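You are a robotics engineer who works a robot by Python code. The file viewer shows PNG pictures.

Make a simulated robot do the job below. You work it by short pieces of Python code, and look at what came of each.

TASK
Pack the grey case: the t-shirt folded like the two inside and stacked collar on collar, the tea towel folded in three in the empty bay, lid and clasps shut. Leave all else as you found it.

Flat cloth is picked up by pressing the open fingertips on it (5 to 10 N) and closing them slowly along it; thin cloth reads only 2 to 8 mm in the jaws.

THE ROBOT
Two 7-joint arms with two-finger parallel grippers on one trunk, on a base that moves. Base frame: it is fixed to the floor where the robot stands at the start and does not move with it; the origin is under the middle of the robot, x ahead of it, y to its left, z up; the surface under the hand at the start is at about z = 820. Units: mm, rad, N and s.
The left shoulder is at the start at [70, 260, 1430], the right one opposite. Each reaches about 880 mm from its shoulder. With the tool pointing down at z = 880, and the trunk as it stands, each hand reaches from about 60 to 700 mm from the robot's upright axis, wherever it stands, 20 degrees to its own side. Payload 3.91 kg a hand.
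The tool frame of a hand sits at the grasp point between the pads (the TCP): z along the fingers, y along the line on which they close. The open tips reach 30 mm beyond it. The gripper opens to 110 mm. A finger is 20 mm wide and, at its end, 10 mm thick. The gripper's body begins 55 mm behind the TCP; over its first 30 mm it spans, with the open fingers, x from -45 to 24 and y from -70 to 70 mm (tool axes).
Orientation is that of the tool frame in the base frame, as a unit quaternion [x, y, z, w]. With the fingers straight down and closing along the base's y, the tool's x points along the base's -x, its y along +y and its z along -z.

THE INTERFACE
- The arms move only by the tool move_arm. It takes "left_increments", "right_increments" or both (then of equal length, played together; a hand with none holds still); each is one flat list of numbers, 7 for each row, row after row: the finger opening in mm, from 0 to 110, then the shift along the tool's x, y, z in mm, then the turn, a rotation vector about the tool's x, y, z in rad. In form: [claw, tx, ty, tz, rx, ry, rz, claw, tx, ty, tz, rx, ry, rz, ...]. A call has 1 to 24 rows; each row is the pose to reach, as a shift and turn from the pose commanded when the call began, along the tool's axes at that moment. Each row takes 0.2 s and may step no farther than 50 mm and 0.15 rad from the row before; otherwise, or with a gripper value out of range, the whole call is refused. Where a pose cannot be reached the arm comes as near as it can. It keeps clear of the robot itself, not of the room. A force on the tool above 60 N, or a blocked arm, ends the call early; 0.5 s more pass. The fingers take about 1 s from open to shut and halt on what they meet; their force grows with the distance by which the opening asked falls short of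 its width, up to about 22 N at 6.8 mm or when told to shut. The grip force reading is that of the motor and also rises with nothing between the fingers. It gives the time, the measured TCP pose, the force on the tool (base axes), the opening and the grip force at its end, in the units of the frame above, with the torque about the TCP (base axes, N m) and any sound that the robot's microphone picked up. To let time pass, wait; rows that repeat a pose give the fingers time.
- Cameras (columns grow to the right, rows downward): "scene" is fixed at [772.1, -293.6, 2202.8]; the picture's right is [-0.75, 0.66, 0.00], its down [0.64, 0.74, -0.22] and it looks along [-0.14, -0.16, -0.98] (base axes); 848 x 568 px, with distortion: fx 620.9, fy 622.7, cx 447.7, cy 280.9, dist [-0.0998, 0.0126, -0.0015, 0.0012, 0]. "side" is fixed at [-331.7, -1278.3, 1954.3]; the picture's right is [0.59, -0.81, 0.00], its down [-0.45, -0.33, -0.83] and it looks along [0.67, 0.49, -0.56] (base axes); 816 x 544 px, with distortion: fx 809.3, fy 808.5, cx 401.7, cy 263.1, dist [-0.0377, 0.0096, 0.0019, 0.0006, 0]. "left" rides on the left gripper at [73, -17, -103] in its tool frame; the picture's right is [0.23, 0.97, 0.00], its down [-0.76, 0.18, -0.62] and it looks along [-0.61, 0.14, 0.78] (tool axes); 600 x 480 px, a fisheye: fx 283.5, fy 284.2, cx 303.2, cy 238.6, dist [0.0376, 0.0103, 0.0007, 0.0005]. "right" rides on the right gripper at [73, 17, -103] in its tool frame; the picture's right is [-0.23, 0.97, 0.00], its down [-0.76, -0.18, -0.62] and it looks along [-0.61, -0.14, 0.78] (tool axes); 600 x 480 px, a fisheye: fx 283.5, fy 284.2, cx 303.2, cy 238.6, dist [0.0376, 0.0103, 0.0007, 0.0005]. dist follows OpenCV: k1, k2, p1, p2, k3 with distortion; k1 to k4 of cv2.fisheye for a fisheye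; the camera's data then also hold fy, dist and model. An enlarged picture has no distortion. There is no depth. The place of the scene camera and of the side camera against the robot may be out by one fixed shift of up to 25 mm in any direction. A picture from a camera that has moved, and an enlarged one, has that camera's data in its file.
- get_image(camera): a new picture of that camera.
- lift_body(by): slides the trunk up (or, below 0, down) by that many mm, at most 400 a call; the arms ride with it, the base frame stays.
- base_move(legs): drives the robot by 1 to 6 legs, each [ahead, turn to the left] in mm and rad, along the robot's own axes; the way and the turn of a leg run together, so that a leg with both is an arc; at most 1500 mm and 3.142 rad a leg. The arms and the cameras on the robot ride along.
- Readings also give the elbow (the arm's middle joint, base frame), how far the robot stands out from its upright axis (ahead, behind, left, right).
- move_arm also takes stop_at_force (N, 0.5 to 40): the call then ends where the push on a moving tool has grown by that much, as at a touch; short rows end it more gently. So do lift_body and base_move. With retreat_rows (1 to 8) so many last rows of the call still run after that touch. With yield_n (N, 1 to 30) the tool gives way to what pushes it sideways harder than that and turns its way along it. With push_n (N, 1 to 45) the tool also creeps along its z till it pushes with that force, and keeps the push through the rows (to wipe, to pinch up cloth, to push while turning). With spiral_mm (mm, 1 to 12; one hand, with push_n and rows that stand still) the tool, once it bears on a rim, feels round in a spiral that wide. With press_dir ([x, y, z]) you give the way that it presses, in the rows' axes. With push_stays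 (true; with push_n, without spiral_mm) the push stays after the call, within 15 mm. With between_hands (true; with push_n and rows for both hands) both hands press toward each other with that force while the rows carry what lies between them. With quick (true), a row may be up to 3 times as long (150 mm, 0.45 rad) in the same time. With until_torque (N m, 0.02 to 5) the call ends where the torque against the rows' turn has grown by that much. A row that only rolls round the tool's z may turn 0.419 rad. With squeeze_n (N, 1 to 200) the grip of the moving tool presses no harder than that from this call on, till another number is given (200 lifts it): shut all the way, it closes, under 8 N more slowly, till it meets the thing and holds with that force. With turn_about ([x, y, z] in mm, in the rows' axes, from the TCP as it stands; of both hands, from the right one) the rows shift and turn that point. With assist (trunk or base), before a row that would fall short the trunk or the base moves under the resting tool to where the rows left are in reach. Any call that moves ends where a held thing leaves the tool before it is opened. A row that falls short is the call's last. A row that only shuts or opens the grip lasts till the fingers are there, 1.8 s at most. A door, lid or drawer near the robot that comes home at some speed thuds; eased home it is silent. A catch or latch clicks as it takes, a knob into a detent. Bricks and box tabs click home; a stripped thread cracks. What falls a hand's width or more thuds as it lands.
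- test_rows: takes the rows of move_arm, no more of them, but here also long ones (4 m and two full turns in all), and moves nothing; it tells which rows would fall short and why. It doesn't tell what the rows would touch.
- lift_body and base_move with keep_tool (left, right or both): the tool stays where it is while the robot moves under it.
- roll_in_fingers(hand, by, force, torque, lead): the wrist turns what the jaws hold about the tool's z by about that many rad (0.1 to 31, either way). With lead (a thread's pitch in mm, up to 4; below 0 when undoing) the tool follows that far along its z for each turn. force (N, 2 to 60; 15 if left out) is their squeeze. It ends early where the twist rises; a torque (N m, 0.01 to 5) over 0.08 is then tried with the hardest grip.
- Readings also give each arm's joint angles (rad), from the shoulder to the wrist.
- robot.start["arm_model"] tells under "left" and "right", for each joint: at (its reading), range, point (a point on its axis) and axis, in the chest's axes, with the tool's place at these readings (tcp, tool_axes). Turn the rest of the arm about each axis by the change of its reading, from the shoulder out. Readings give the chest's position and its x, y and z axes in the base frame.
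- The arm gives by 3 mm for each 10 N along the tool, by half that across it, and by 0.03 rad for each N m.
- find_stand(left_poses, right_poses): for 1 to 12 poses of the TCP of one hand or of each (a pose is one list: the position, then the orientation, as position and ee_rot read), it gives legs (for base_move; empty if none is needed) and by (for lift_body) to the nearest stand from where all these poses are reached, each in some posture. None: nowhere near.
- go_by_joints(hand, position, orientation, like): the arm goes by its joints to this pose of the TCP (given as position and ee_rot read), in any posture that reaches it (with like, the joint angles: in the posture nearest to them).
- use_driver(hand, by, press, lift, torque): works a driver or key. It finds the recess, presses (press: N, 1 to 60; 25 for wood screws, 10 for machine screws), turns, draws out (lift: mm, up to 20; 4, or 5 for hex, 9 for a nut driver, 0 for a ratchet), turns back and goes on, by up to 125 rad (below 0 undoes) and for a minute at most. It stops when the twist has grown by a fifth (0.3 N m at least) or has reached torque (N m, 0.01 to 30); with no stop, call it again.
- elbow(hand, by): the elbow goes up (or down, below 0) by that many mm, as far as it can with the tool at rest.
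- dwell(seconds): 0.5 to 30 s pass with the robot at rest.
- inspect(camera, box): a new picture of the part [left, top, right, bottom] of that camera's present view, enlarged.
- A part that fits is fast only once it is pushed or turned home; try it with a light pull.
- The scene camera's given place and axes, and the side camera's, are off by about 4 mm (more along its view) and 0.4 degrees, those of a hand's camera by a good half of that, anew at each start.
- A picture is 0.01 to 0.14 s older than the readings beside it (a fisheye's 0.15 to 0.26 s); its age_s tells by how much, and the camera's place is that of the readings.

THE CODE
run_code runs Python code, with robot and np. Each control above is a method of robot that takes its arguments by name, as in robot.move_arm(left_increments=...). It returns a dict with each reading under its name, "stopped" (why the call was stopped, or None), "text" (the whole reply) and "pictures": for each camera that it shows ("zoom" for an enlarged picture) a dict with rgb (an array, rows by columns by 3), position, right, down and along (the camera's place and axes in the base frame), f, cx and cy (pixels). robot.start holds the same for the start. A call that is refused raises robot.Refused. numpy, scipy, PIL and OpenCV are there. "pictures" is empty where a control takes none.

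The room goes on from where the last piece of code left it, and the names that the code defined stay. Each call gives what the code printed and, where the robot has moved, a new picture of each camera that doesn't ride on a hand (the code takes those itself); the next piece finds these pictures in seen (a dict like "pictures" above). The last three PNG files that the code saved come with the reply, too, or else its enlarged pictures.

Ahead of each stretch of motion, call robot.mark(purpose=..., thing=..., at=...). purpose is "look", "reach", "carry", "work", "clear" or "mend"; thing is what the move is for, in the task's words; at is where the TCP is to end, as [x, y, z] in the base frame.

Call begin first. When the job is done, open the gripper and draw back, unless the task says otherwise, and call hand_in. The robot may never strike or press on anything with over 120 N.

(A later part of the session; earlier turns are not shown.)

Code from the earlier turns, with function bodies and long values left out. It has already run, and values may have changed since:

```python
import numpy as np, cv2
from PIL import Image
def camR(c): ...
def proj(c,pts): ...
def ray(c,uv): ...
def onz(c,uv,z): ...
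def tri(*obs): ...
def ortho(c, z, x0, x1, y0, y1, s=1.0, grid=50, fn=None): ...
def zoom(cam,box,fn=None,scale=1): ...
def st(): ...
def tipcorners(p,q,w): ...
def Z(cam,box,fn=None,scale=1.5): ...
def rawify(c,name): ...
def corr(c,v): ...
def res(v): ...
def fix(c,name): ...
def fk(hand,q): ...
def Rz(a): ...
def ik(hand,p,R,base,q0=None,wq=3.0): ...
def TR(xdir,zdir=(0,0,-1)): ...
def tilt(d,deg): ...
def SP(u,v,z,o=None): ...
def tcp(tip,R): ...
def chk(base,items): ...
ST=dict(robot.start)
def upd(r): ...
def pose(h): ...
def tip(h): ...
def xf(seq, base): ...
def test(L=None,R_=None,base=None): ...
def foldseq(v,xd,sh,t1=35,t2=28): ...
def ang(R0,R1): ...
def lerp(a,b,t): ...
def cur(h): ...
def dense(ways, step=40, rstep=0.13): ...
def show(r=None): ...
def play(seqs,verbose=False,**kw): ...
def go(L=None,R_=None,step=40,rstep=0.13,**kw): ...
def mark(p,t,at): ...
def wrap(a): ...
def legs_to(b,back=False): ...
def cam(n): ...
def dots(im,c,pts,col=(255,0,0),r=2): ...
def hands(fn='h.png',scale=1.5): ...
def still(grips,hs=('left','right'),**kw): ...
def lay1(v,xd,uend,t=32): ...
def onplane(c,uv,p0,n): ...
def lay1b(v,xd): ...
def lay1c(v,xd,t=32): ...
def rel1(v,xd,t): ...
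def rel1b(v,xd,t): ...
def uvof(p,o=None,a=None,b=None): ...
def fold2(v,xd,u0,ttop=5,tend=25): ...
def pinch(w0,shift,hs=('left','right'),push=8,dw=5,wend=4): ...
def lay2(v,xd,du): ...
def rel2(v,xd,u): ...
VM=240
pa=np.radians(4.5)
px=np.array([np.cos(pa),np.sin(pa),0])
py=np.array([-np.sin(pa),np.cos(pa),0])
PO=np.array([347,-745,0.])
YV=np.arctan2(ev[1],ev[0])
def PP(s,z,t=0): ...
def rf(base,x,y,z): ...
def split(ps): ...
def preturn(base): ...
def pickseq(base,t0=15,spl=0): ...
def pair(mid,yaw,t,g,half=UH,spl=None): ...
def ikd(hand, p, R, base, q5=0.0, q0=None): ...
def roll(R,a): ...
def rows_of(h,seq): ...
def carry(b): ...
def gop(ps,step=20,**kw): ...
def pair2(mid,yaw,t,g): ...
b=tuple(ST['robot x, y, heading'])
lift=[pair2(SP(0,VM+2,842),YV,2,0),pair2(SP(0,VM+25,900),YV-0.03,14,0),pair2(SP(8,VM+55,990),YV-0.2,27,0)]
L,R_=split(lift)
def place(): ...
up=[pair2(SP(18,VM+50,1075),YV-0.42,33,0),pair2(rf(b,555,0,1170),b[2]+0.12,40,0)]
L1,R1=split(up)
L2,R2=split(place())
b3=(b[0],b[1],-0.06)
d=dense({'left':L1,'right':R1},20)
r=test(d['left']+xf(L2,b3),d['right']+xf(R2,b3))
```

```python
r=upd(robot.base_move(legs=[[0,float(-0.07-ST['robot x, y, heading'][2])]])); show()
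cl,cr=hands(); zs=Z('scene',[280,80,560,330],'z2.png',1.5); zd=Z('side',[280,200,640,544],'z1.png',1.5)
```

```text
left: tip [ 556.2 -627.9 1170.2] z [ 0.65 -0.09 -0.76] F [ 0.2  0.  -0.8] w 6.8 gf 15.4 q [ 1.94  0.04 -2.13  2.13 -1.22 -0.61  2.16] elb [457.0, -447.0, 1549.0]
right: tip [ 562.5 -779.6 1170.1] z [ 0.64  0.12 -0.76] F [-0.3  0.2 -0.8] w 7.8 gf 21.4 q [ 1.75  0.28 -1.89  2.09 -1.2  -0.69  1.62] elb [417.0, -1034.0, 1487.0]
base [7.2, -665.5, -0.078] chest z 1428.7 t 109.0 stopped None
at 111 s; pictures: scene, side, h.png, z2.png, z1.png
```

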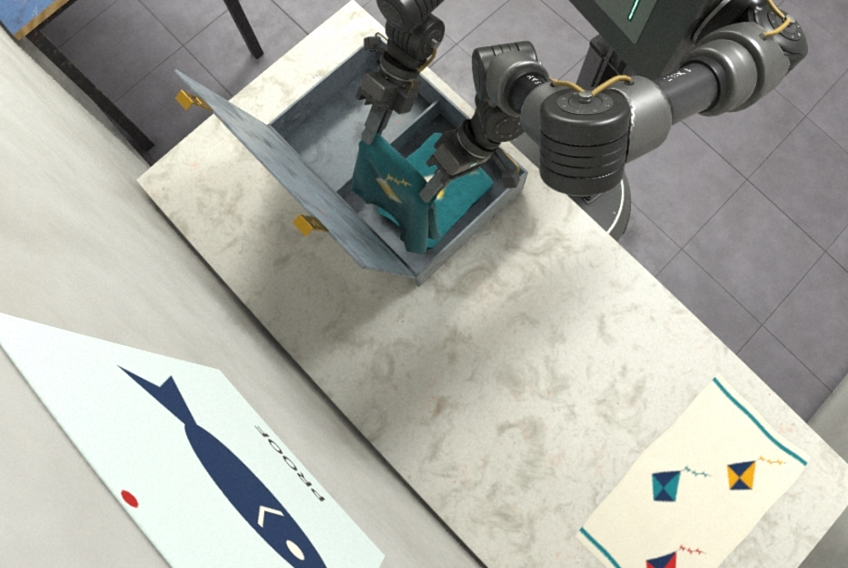

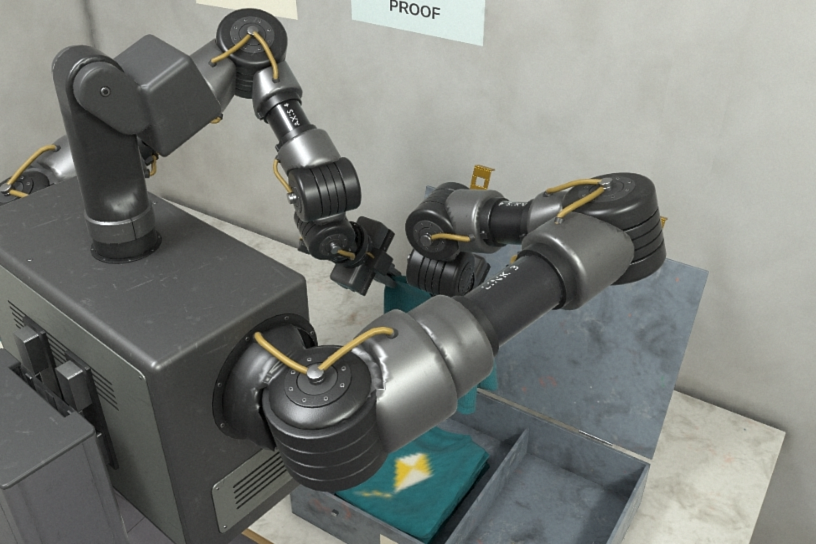

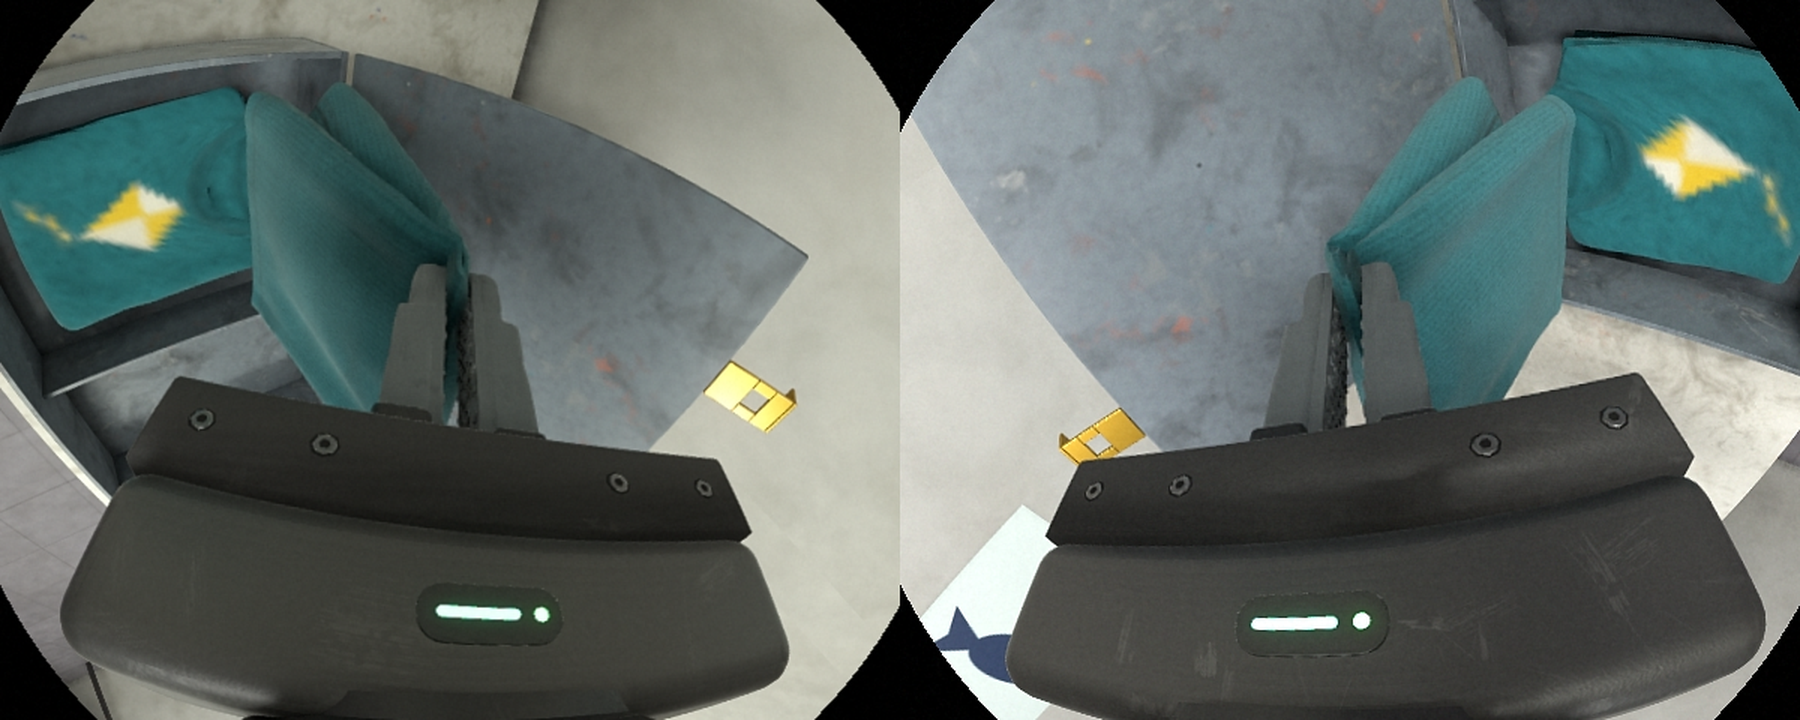

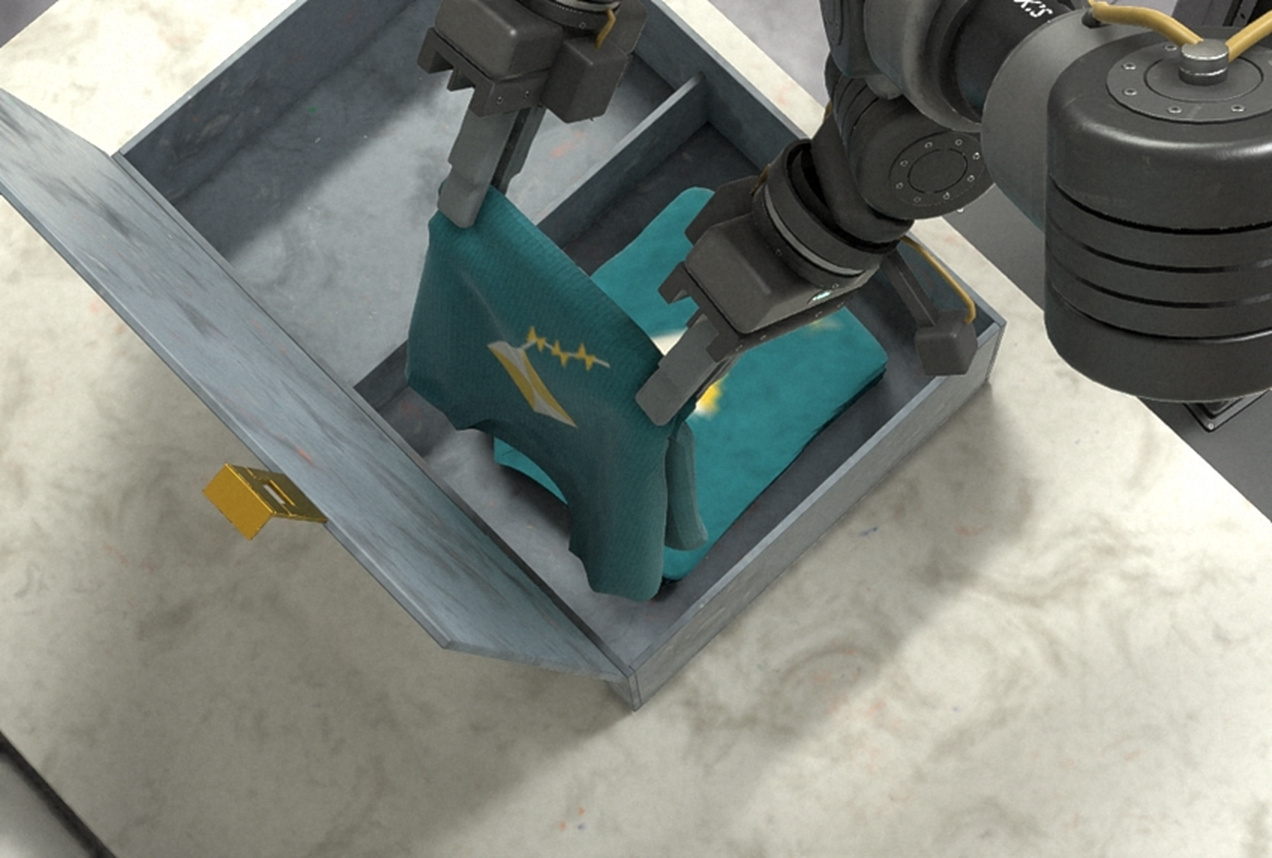

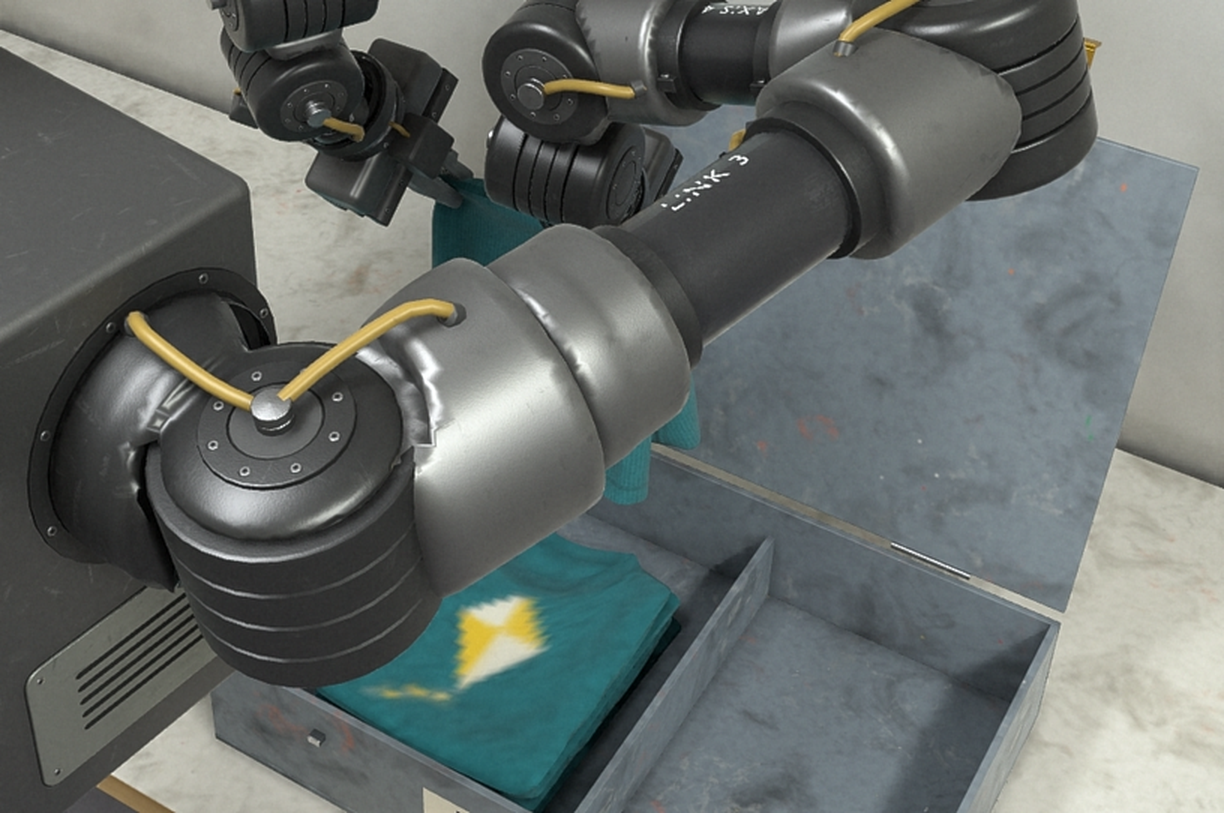

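```python
def st_(p): return (round(float((p-PO)@px)),round(float((p-PO)@py)),round(float(p[2])))
h15=lambda u,v:(u/1.5,v/1.5)
obs={'hem L':[(cl,h15(252,93)),(zs,(690,548))],'sh L':[(cl,h15(340,83)),(zs,(630,600))],
     'hem R':[(cr,h15(1560-900,95)),(zd,(628,502))],'sh R':[(cr,h15(1473-900,77)),(zd,(685,448)),(zs,(408,385))]}
for k,o in obs.items(): p,e=tri(*o); print(k,st_(p),e)
print('tips',st_(tip('left')),st_(tip('right')))
print('pile collar',st_(np.array([584.3,-667.3,855])),st_(np.array([594.5,-775.4,855])))
print('back wall',st_(np.array([625,-595,826.])),st_(np.array([641.7,-869.6,826.])),'front',st_(np.array([291.2,-607.6,920])))
```

```text
hem L (214, 113, 944) [3.5, 3.5]
sh L (268, 119, 973) [6.0, 6.0]
hem R (198, -66, 959) [3.6, 3.6]
sh R (262, -83, 966) [4.7, 5.9, 5.9]
tips (218, 100, 1170) (212, -51, 1170)
pile collar (243, 59, 855) (244, -50, 855)
back wall (289, 128, 826) (284, -147, 826) front (-45, 141, 920)
at 111 s; pictures: none, as the robot has not moved
```

```python
st1=[pair2(PP(213,1108,3),pa,33,0),pair2(PP(245,1078,3),pa,30,0)]
st2=[pair2(PP(222,1058,3),pa,30,0),pair2(PP(170,1014,2),pa,29,0)]
st3=[pair2(PP(100,947,1),pa,27,0),pair2(PP(50,900,0),pa,24,0),pair2(PP(28,882,0),pa,22,0)]
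L,R_=split(st1+st2+st3); d=dense({'left':L,'right':R_},25); print(len(d['left'])); r=test(d['left'],d['right'])
if 'every' in r['text']:
    gop(st1,step=15); show()
    cl,cr=hands(); zs=Z('scene',[300,100,540,310],'z2.png',1.5); zd=Z('side',[300,300,600,544],'z1.png',1.5)
```

```text
19
every row is in reach
left: tip [ 585.9 -648.7 1077.7] z [ 0.51 -0.07 -0.86] F [ 0.3  0.1 -0.3] w 6.8 gf 15.2 q [ 1.74  0.06 -2.16  1.8  -1.02 -0.5   1.84] elb [474.0, -442.0, 1474.0]
right: tip [ 597.1 -797.9 1077.6] z [ 0.49  0.15 -0.86] F [-0.8 -0.4 -0.6] w 7.8 gf 20.8 q [ 1.56  0.36 -1.9   1.79 -0.95 -0.53  1.13] elb [412.0, -1063.0, 1416.0]
base [7.2, -665.5, -0.076] chest z 1428.1 t 112.8 stopped None
at 114 s; pictures: scene, side, h.png, z2.png, z1.png
```

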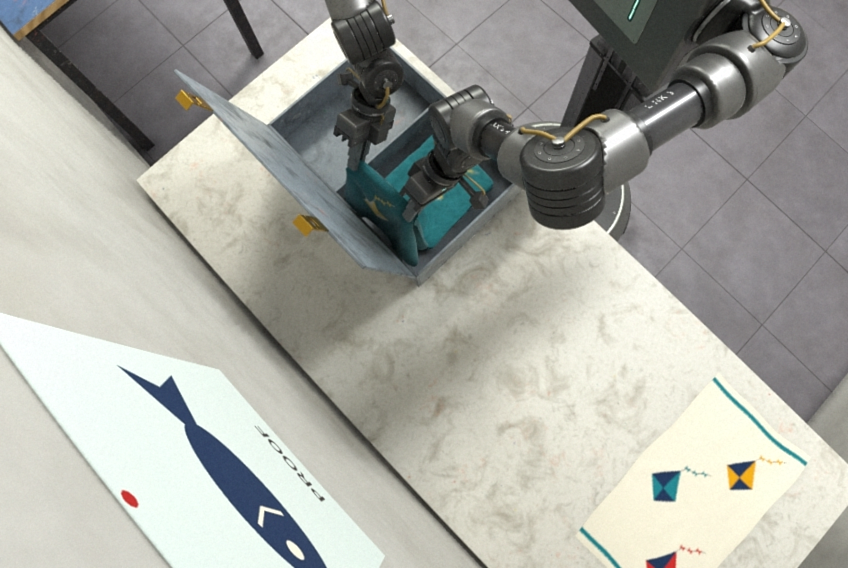

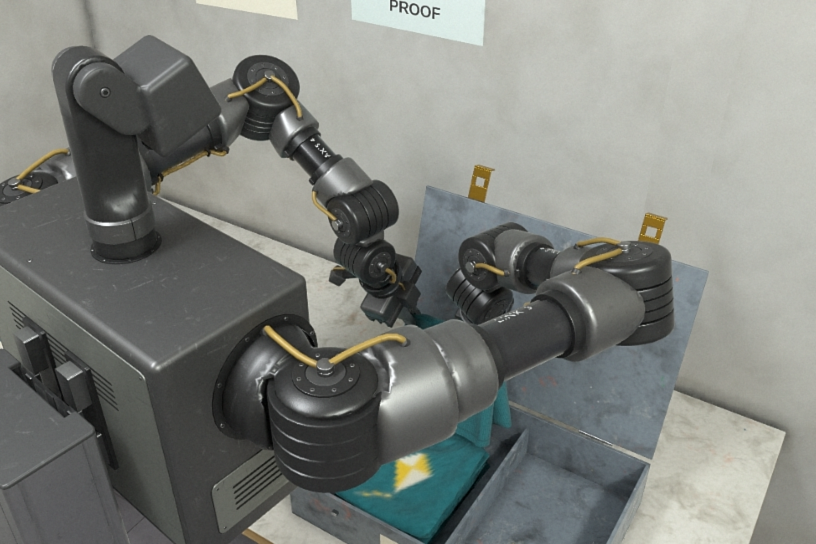

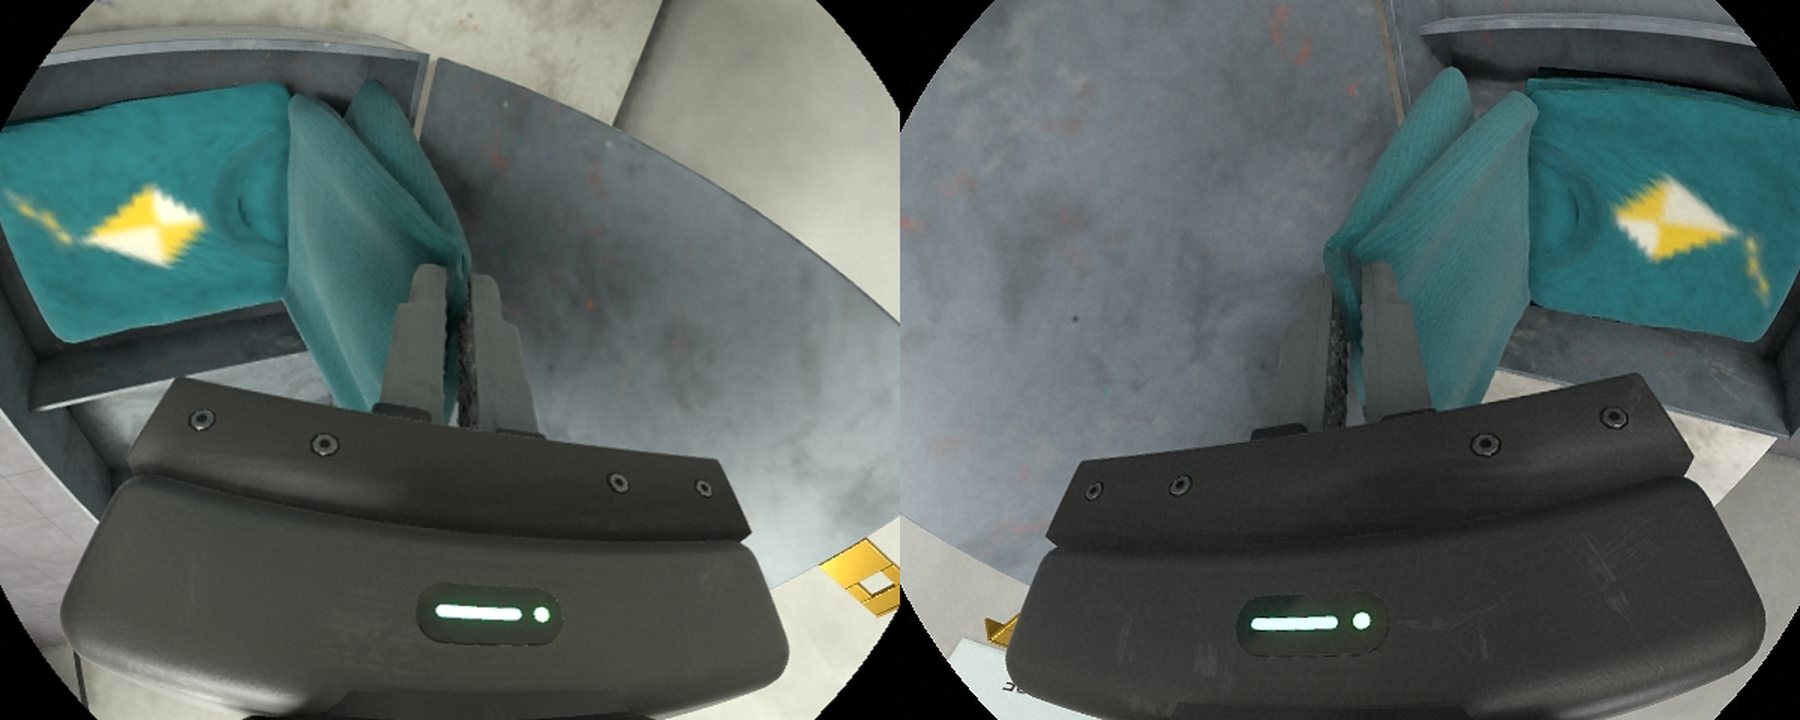

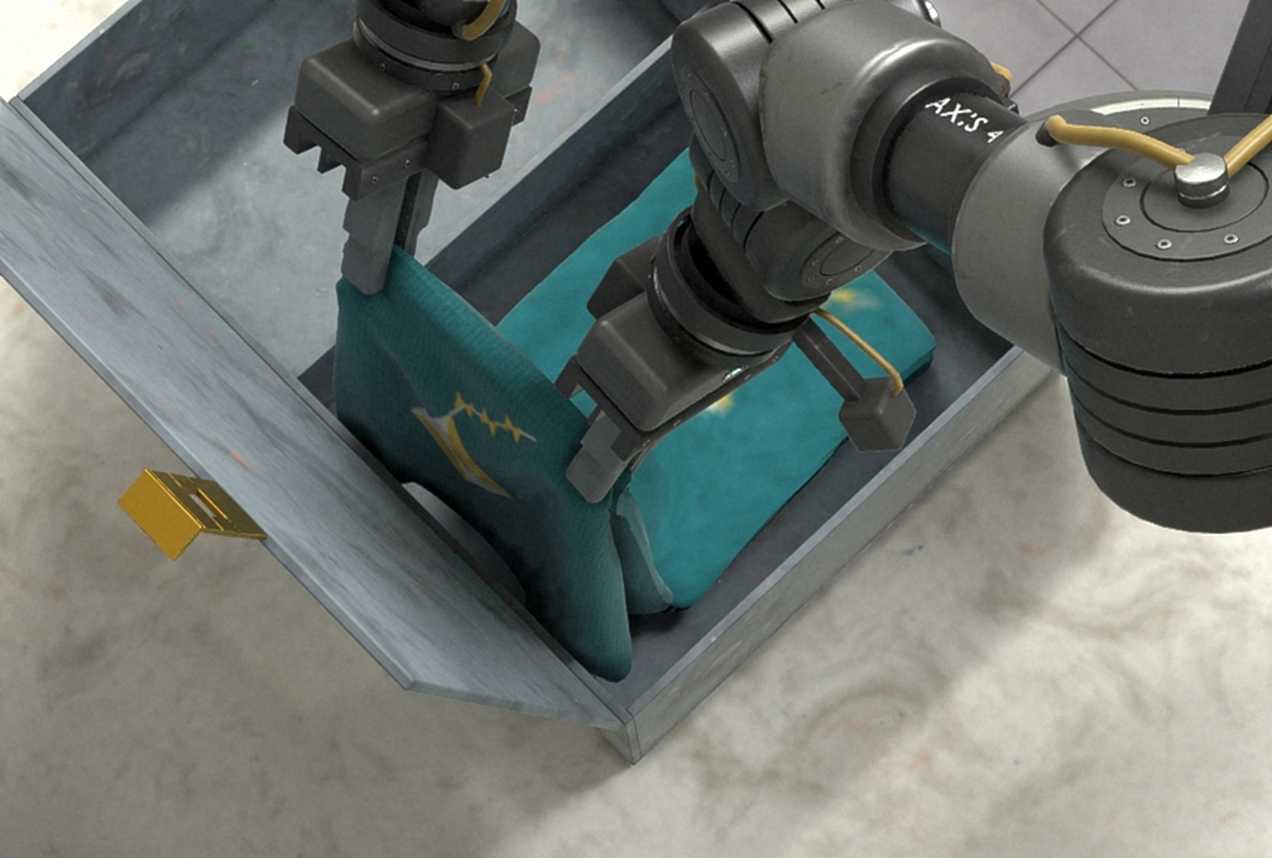

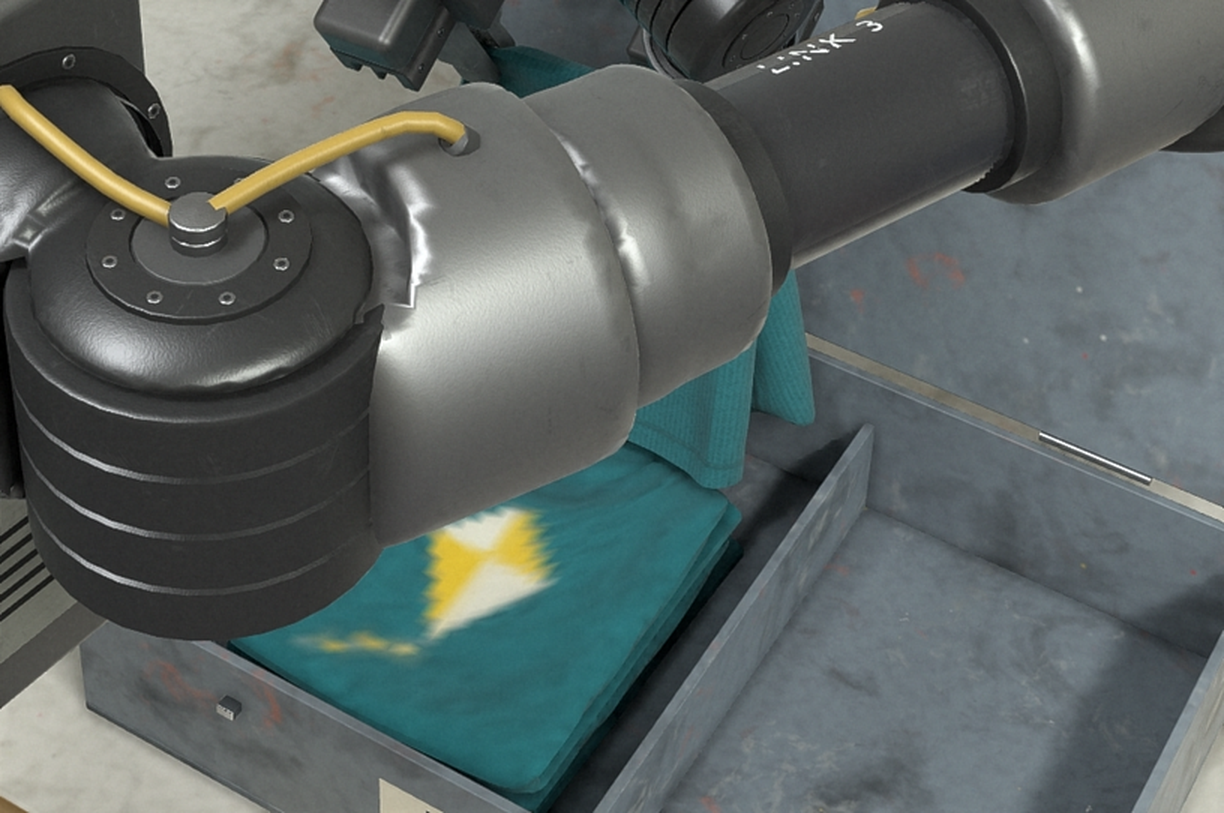

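```python
st2=[pair2(PP(242,1064,3),pa,30,0),pair2(PP(215,1049,3),pa,30,0),pair2(PP(160,1005,2),pa,29,0)]
gop(st2,step=14); show()
cl,cr=hands(); zs=Z('scene',[300,100,540,310],'z2.png',1.5); zd=Z('side',[300,300,600,544],'z1.png',1.5)
```

```text
left: tip [ 500.1 -655.7 1006.1] z [ 0.49 -0.06 -0.87] F [ 0.5  0.2 -0.7] w 6.8 gf 15.3 q [ 1.58 -0.06 -2.23  1.9  -1.12 -0.69  2.11] elb [470.0, -487.0, 1413.0]
right: tip [ 512.6 -805.2 1005.3] z [ 0.47  0.14 -0.87] F [-0.2  0.  -0.4] w 7.7 gf 21.7 q [ 1.42  0.38 -1.98  1.96 -0.92 -0.76  1.22] elb [403.0, -1071.0, 1363.0]
base [7.2, -665.5, -0.076] chest z 1428.6 t 117.0 stopped None
at 117 s; pictures: scene, side, h.png, z2.png, z1.png
```

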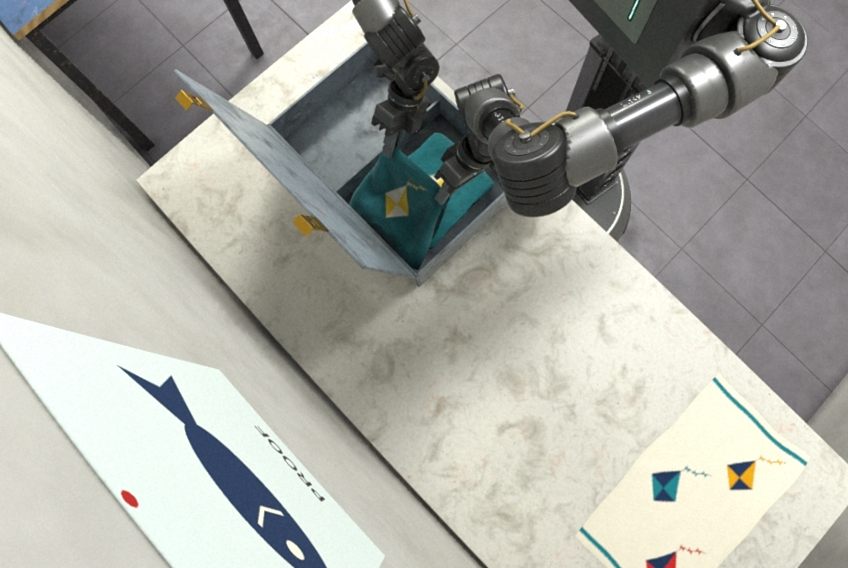

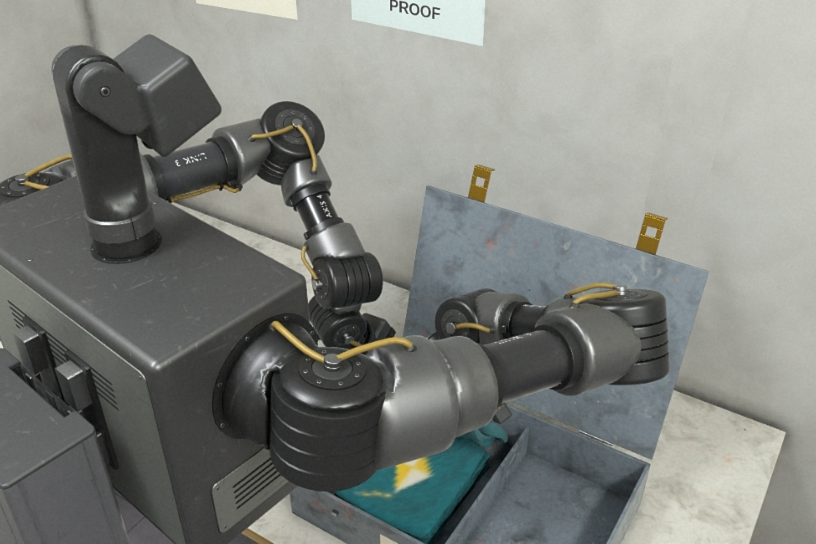

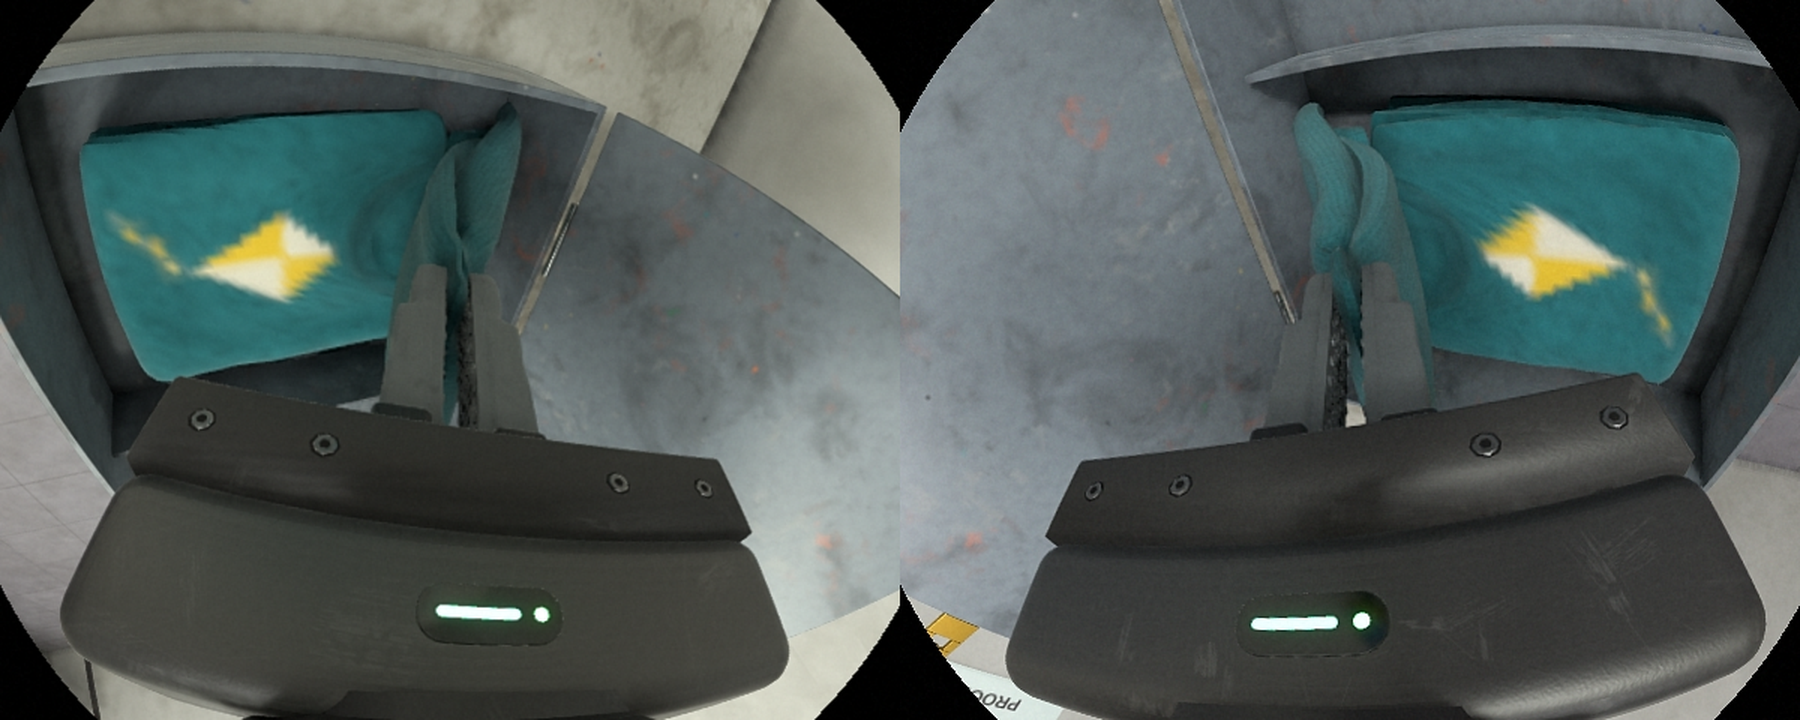

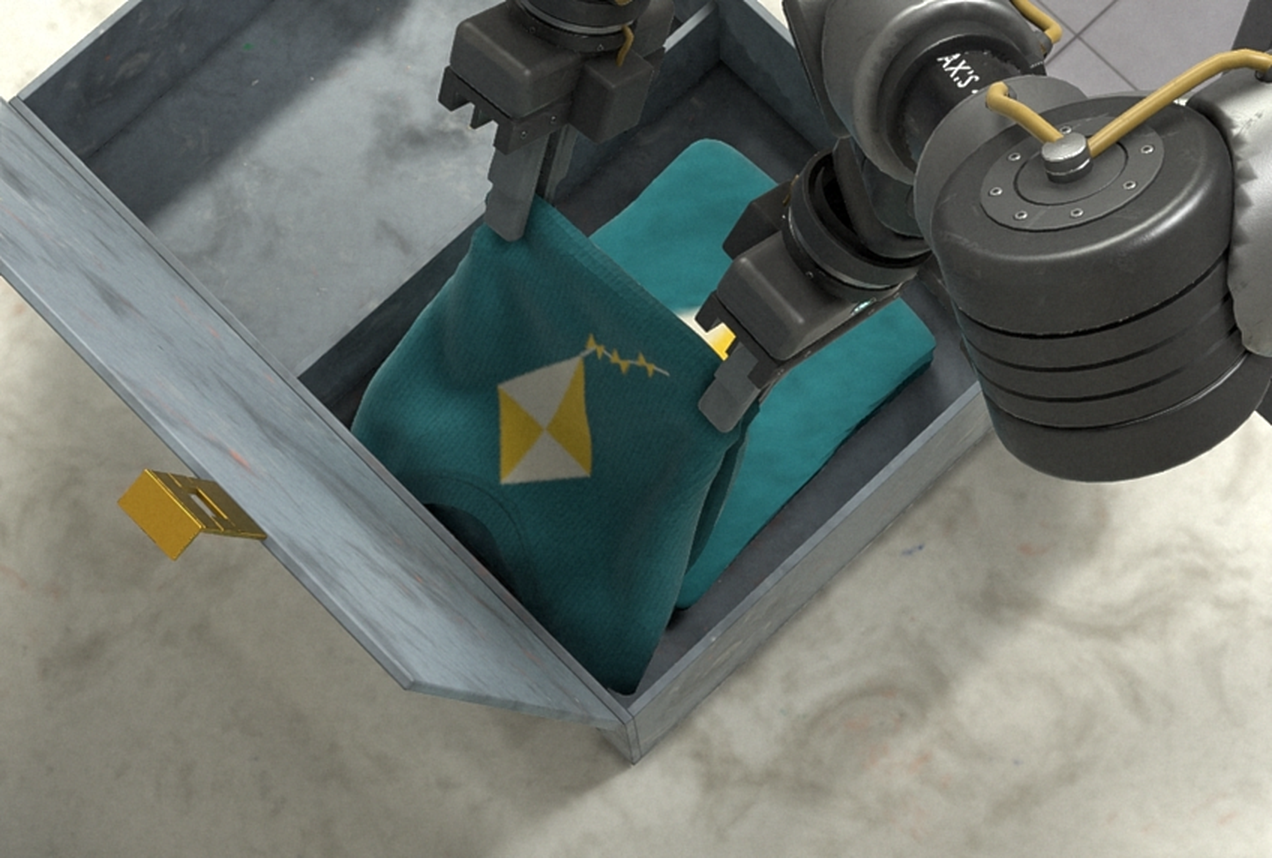

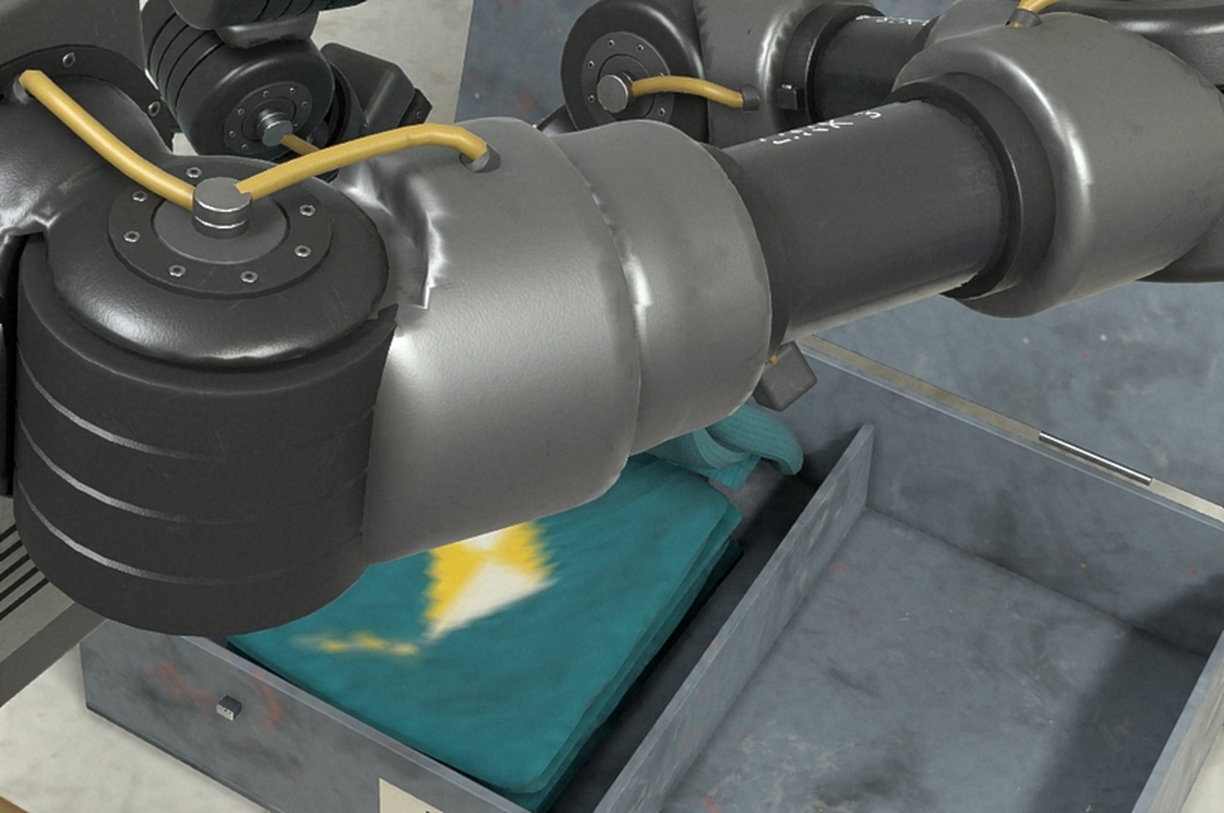

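```python
st3=[pair2(PP(100,955,1),pa,27,0),pair2(PP(55,912,0),pa,24,0),pair2(PP(34,890,0),pa,22,0)]
L,R_=split(st3); d=dense({'left':L,'right':R_},14); r=test(d['left'],d['right'])
if 'every' in r['text']:
    play(d); show()
    cl,cr=hands(); zs=Z('scene',[320,90,540,290],'z2.png',1.5); zd=Z('side',[300,340,600,544],'z1.png',1.5)
```

```text
every row is in reach
left: tip [ 374.9 -667.6  890.7] z [ 0.38 -0.08 -0.92] F [ 0.6  0.2 -0.1] w 6.8 gf 15.0 q [ 1.2  -0.13 -2.24  1.82 -1.2  -0.88  2.17] elb [433.0, -507.0, 1277.0]
right: tip [ 385.6 -817.2  889.9] z [ 0.37  0.13 -0.92] F [-0.1  0.6 -0.2] w 7.7 gf 21.5 q [ 1.15  0.41 -2.14  1.99 -0.69 -0.97  1.09] elb [366.0, -1079.0, 1268.0]
base [7.2, -665.5, -0.076] chest z 1428.9 t 120.3 stopped None
at 120 s; pictures: scene, side, h.png, z2.png, z1.png
```

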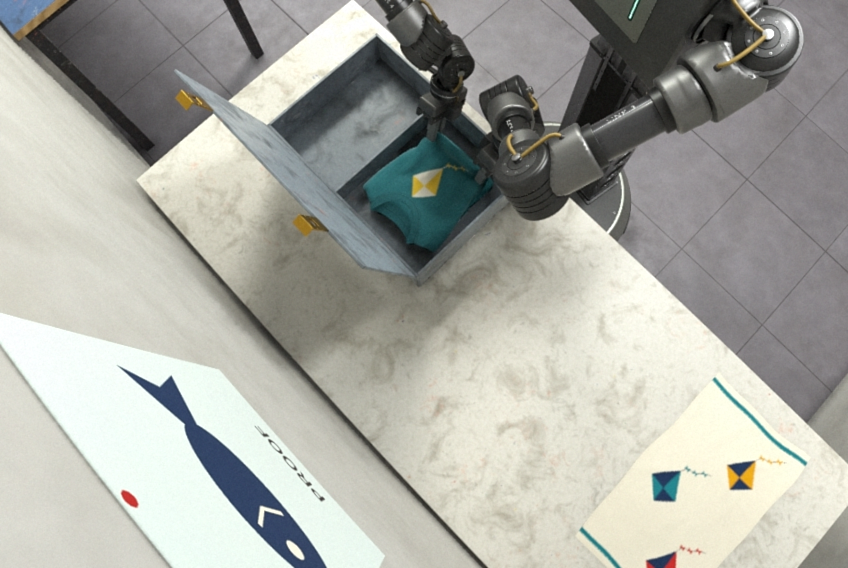

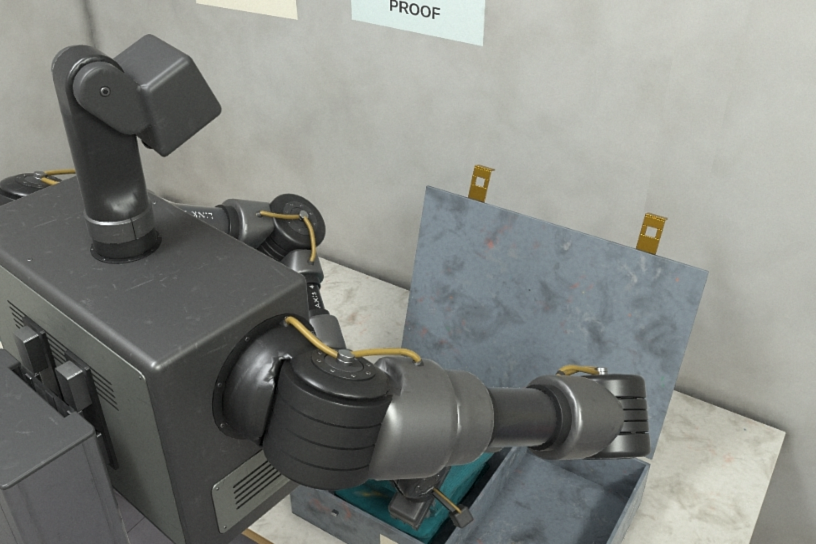

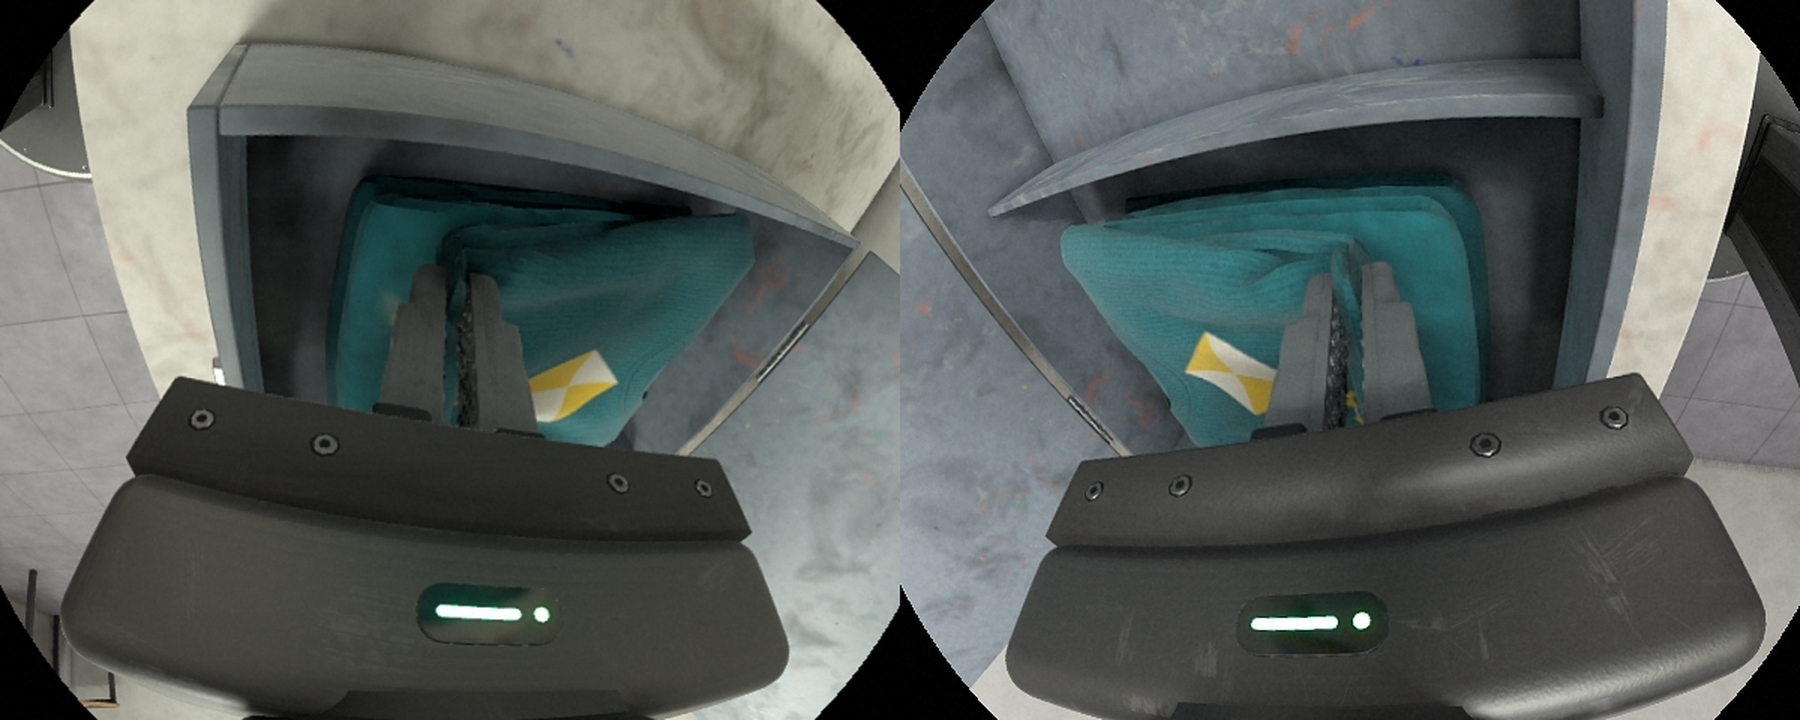

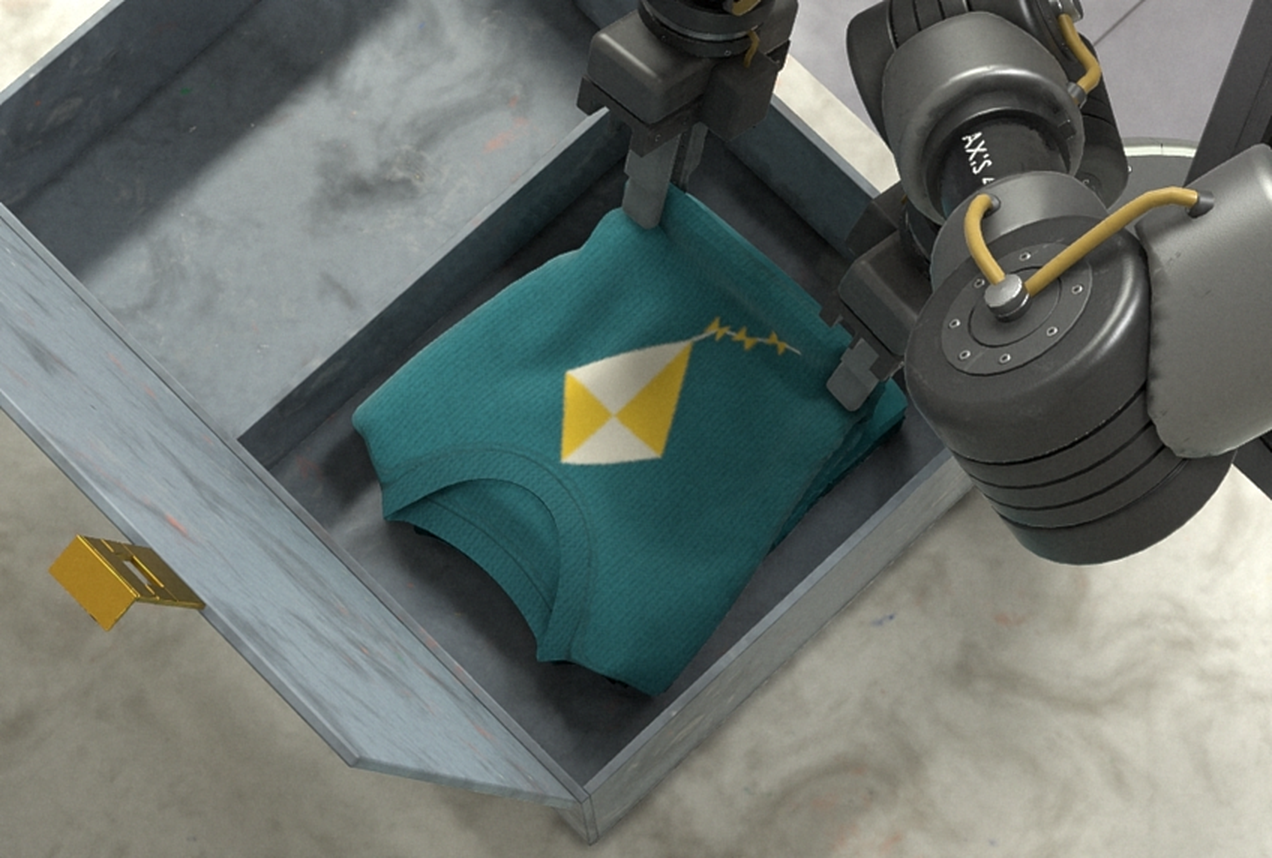

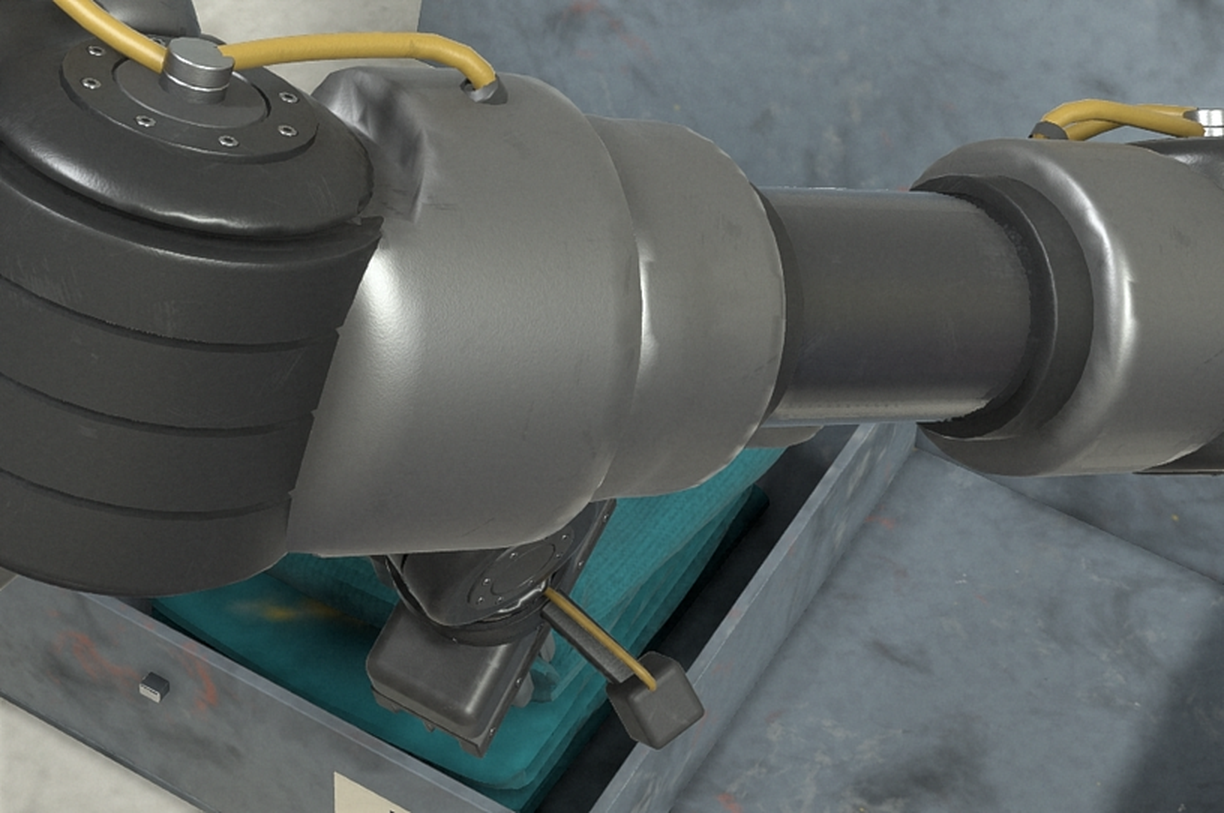

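```python
def outline_sample():
    return np.array([[584.3,-667.3,858],[573,-659,858],[557,-629,858],[450,-643,858],[347,-655,858],[343,-700,858],[357,-830,858],[368,-840,858],[470,-834,858],[575,-823,858],[583,-790,858],[594.5,-775.4,858],[579,-715,858]])
def overlay(c,z,fn,s=3):
    im=ortho(c,z,280,680,-900,-580,s,20)
    pts=np.array([[(-580-p[1])*s,(680-p[0])*s] for p in outline_sample()],np.int32)
    cv2.polylines(im,[pts],True,(255,255,0),1); Image.fromarray(im).save(fn)
for k,o in {'sh L':[(zs,(660,693)),(cl,h15(748,212))],'sh R':[(zs,(353,416)),(cr,h15(1062-900,232))],'kite c':[(zs,(615,414)),(cl,h15(575,381)),(cr,h15(1235-900,375))]}.items():
    p,e=tri(*o); print(k,st_(p),e)
for k,uv in {'collar L':(538,660),'collar R':(386,520)}.items(): print(k,st_(onz(zs,uv,875)))
overlay(zs,880,'o1.png')
```

```text
sh L (220, 116, 873) [2.5, 2.5]
sh R (226, -109, 876) [3.1, 3.1]
kite c (131, -5, 884) [5.2, 5.0, 2.9]
collar L (252, 56, 875)
collar R (255, -57, 875)
at 120 s; pictures: o1.png
```

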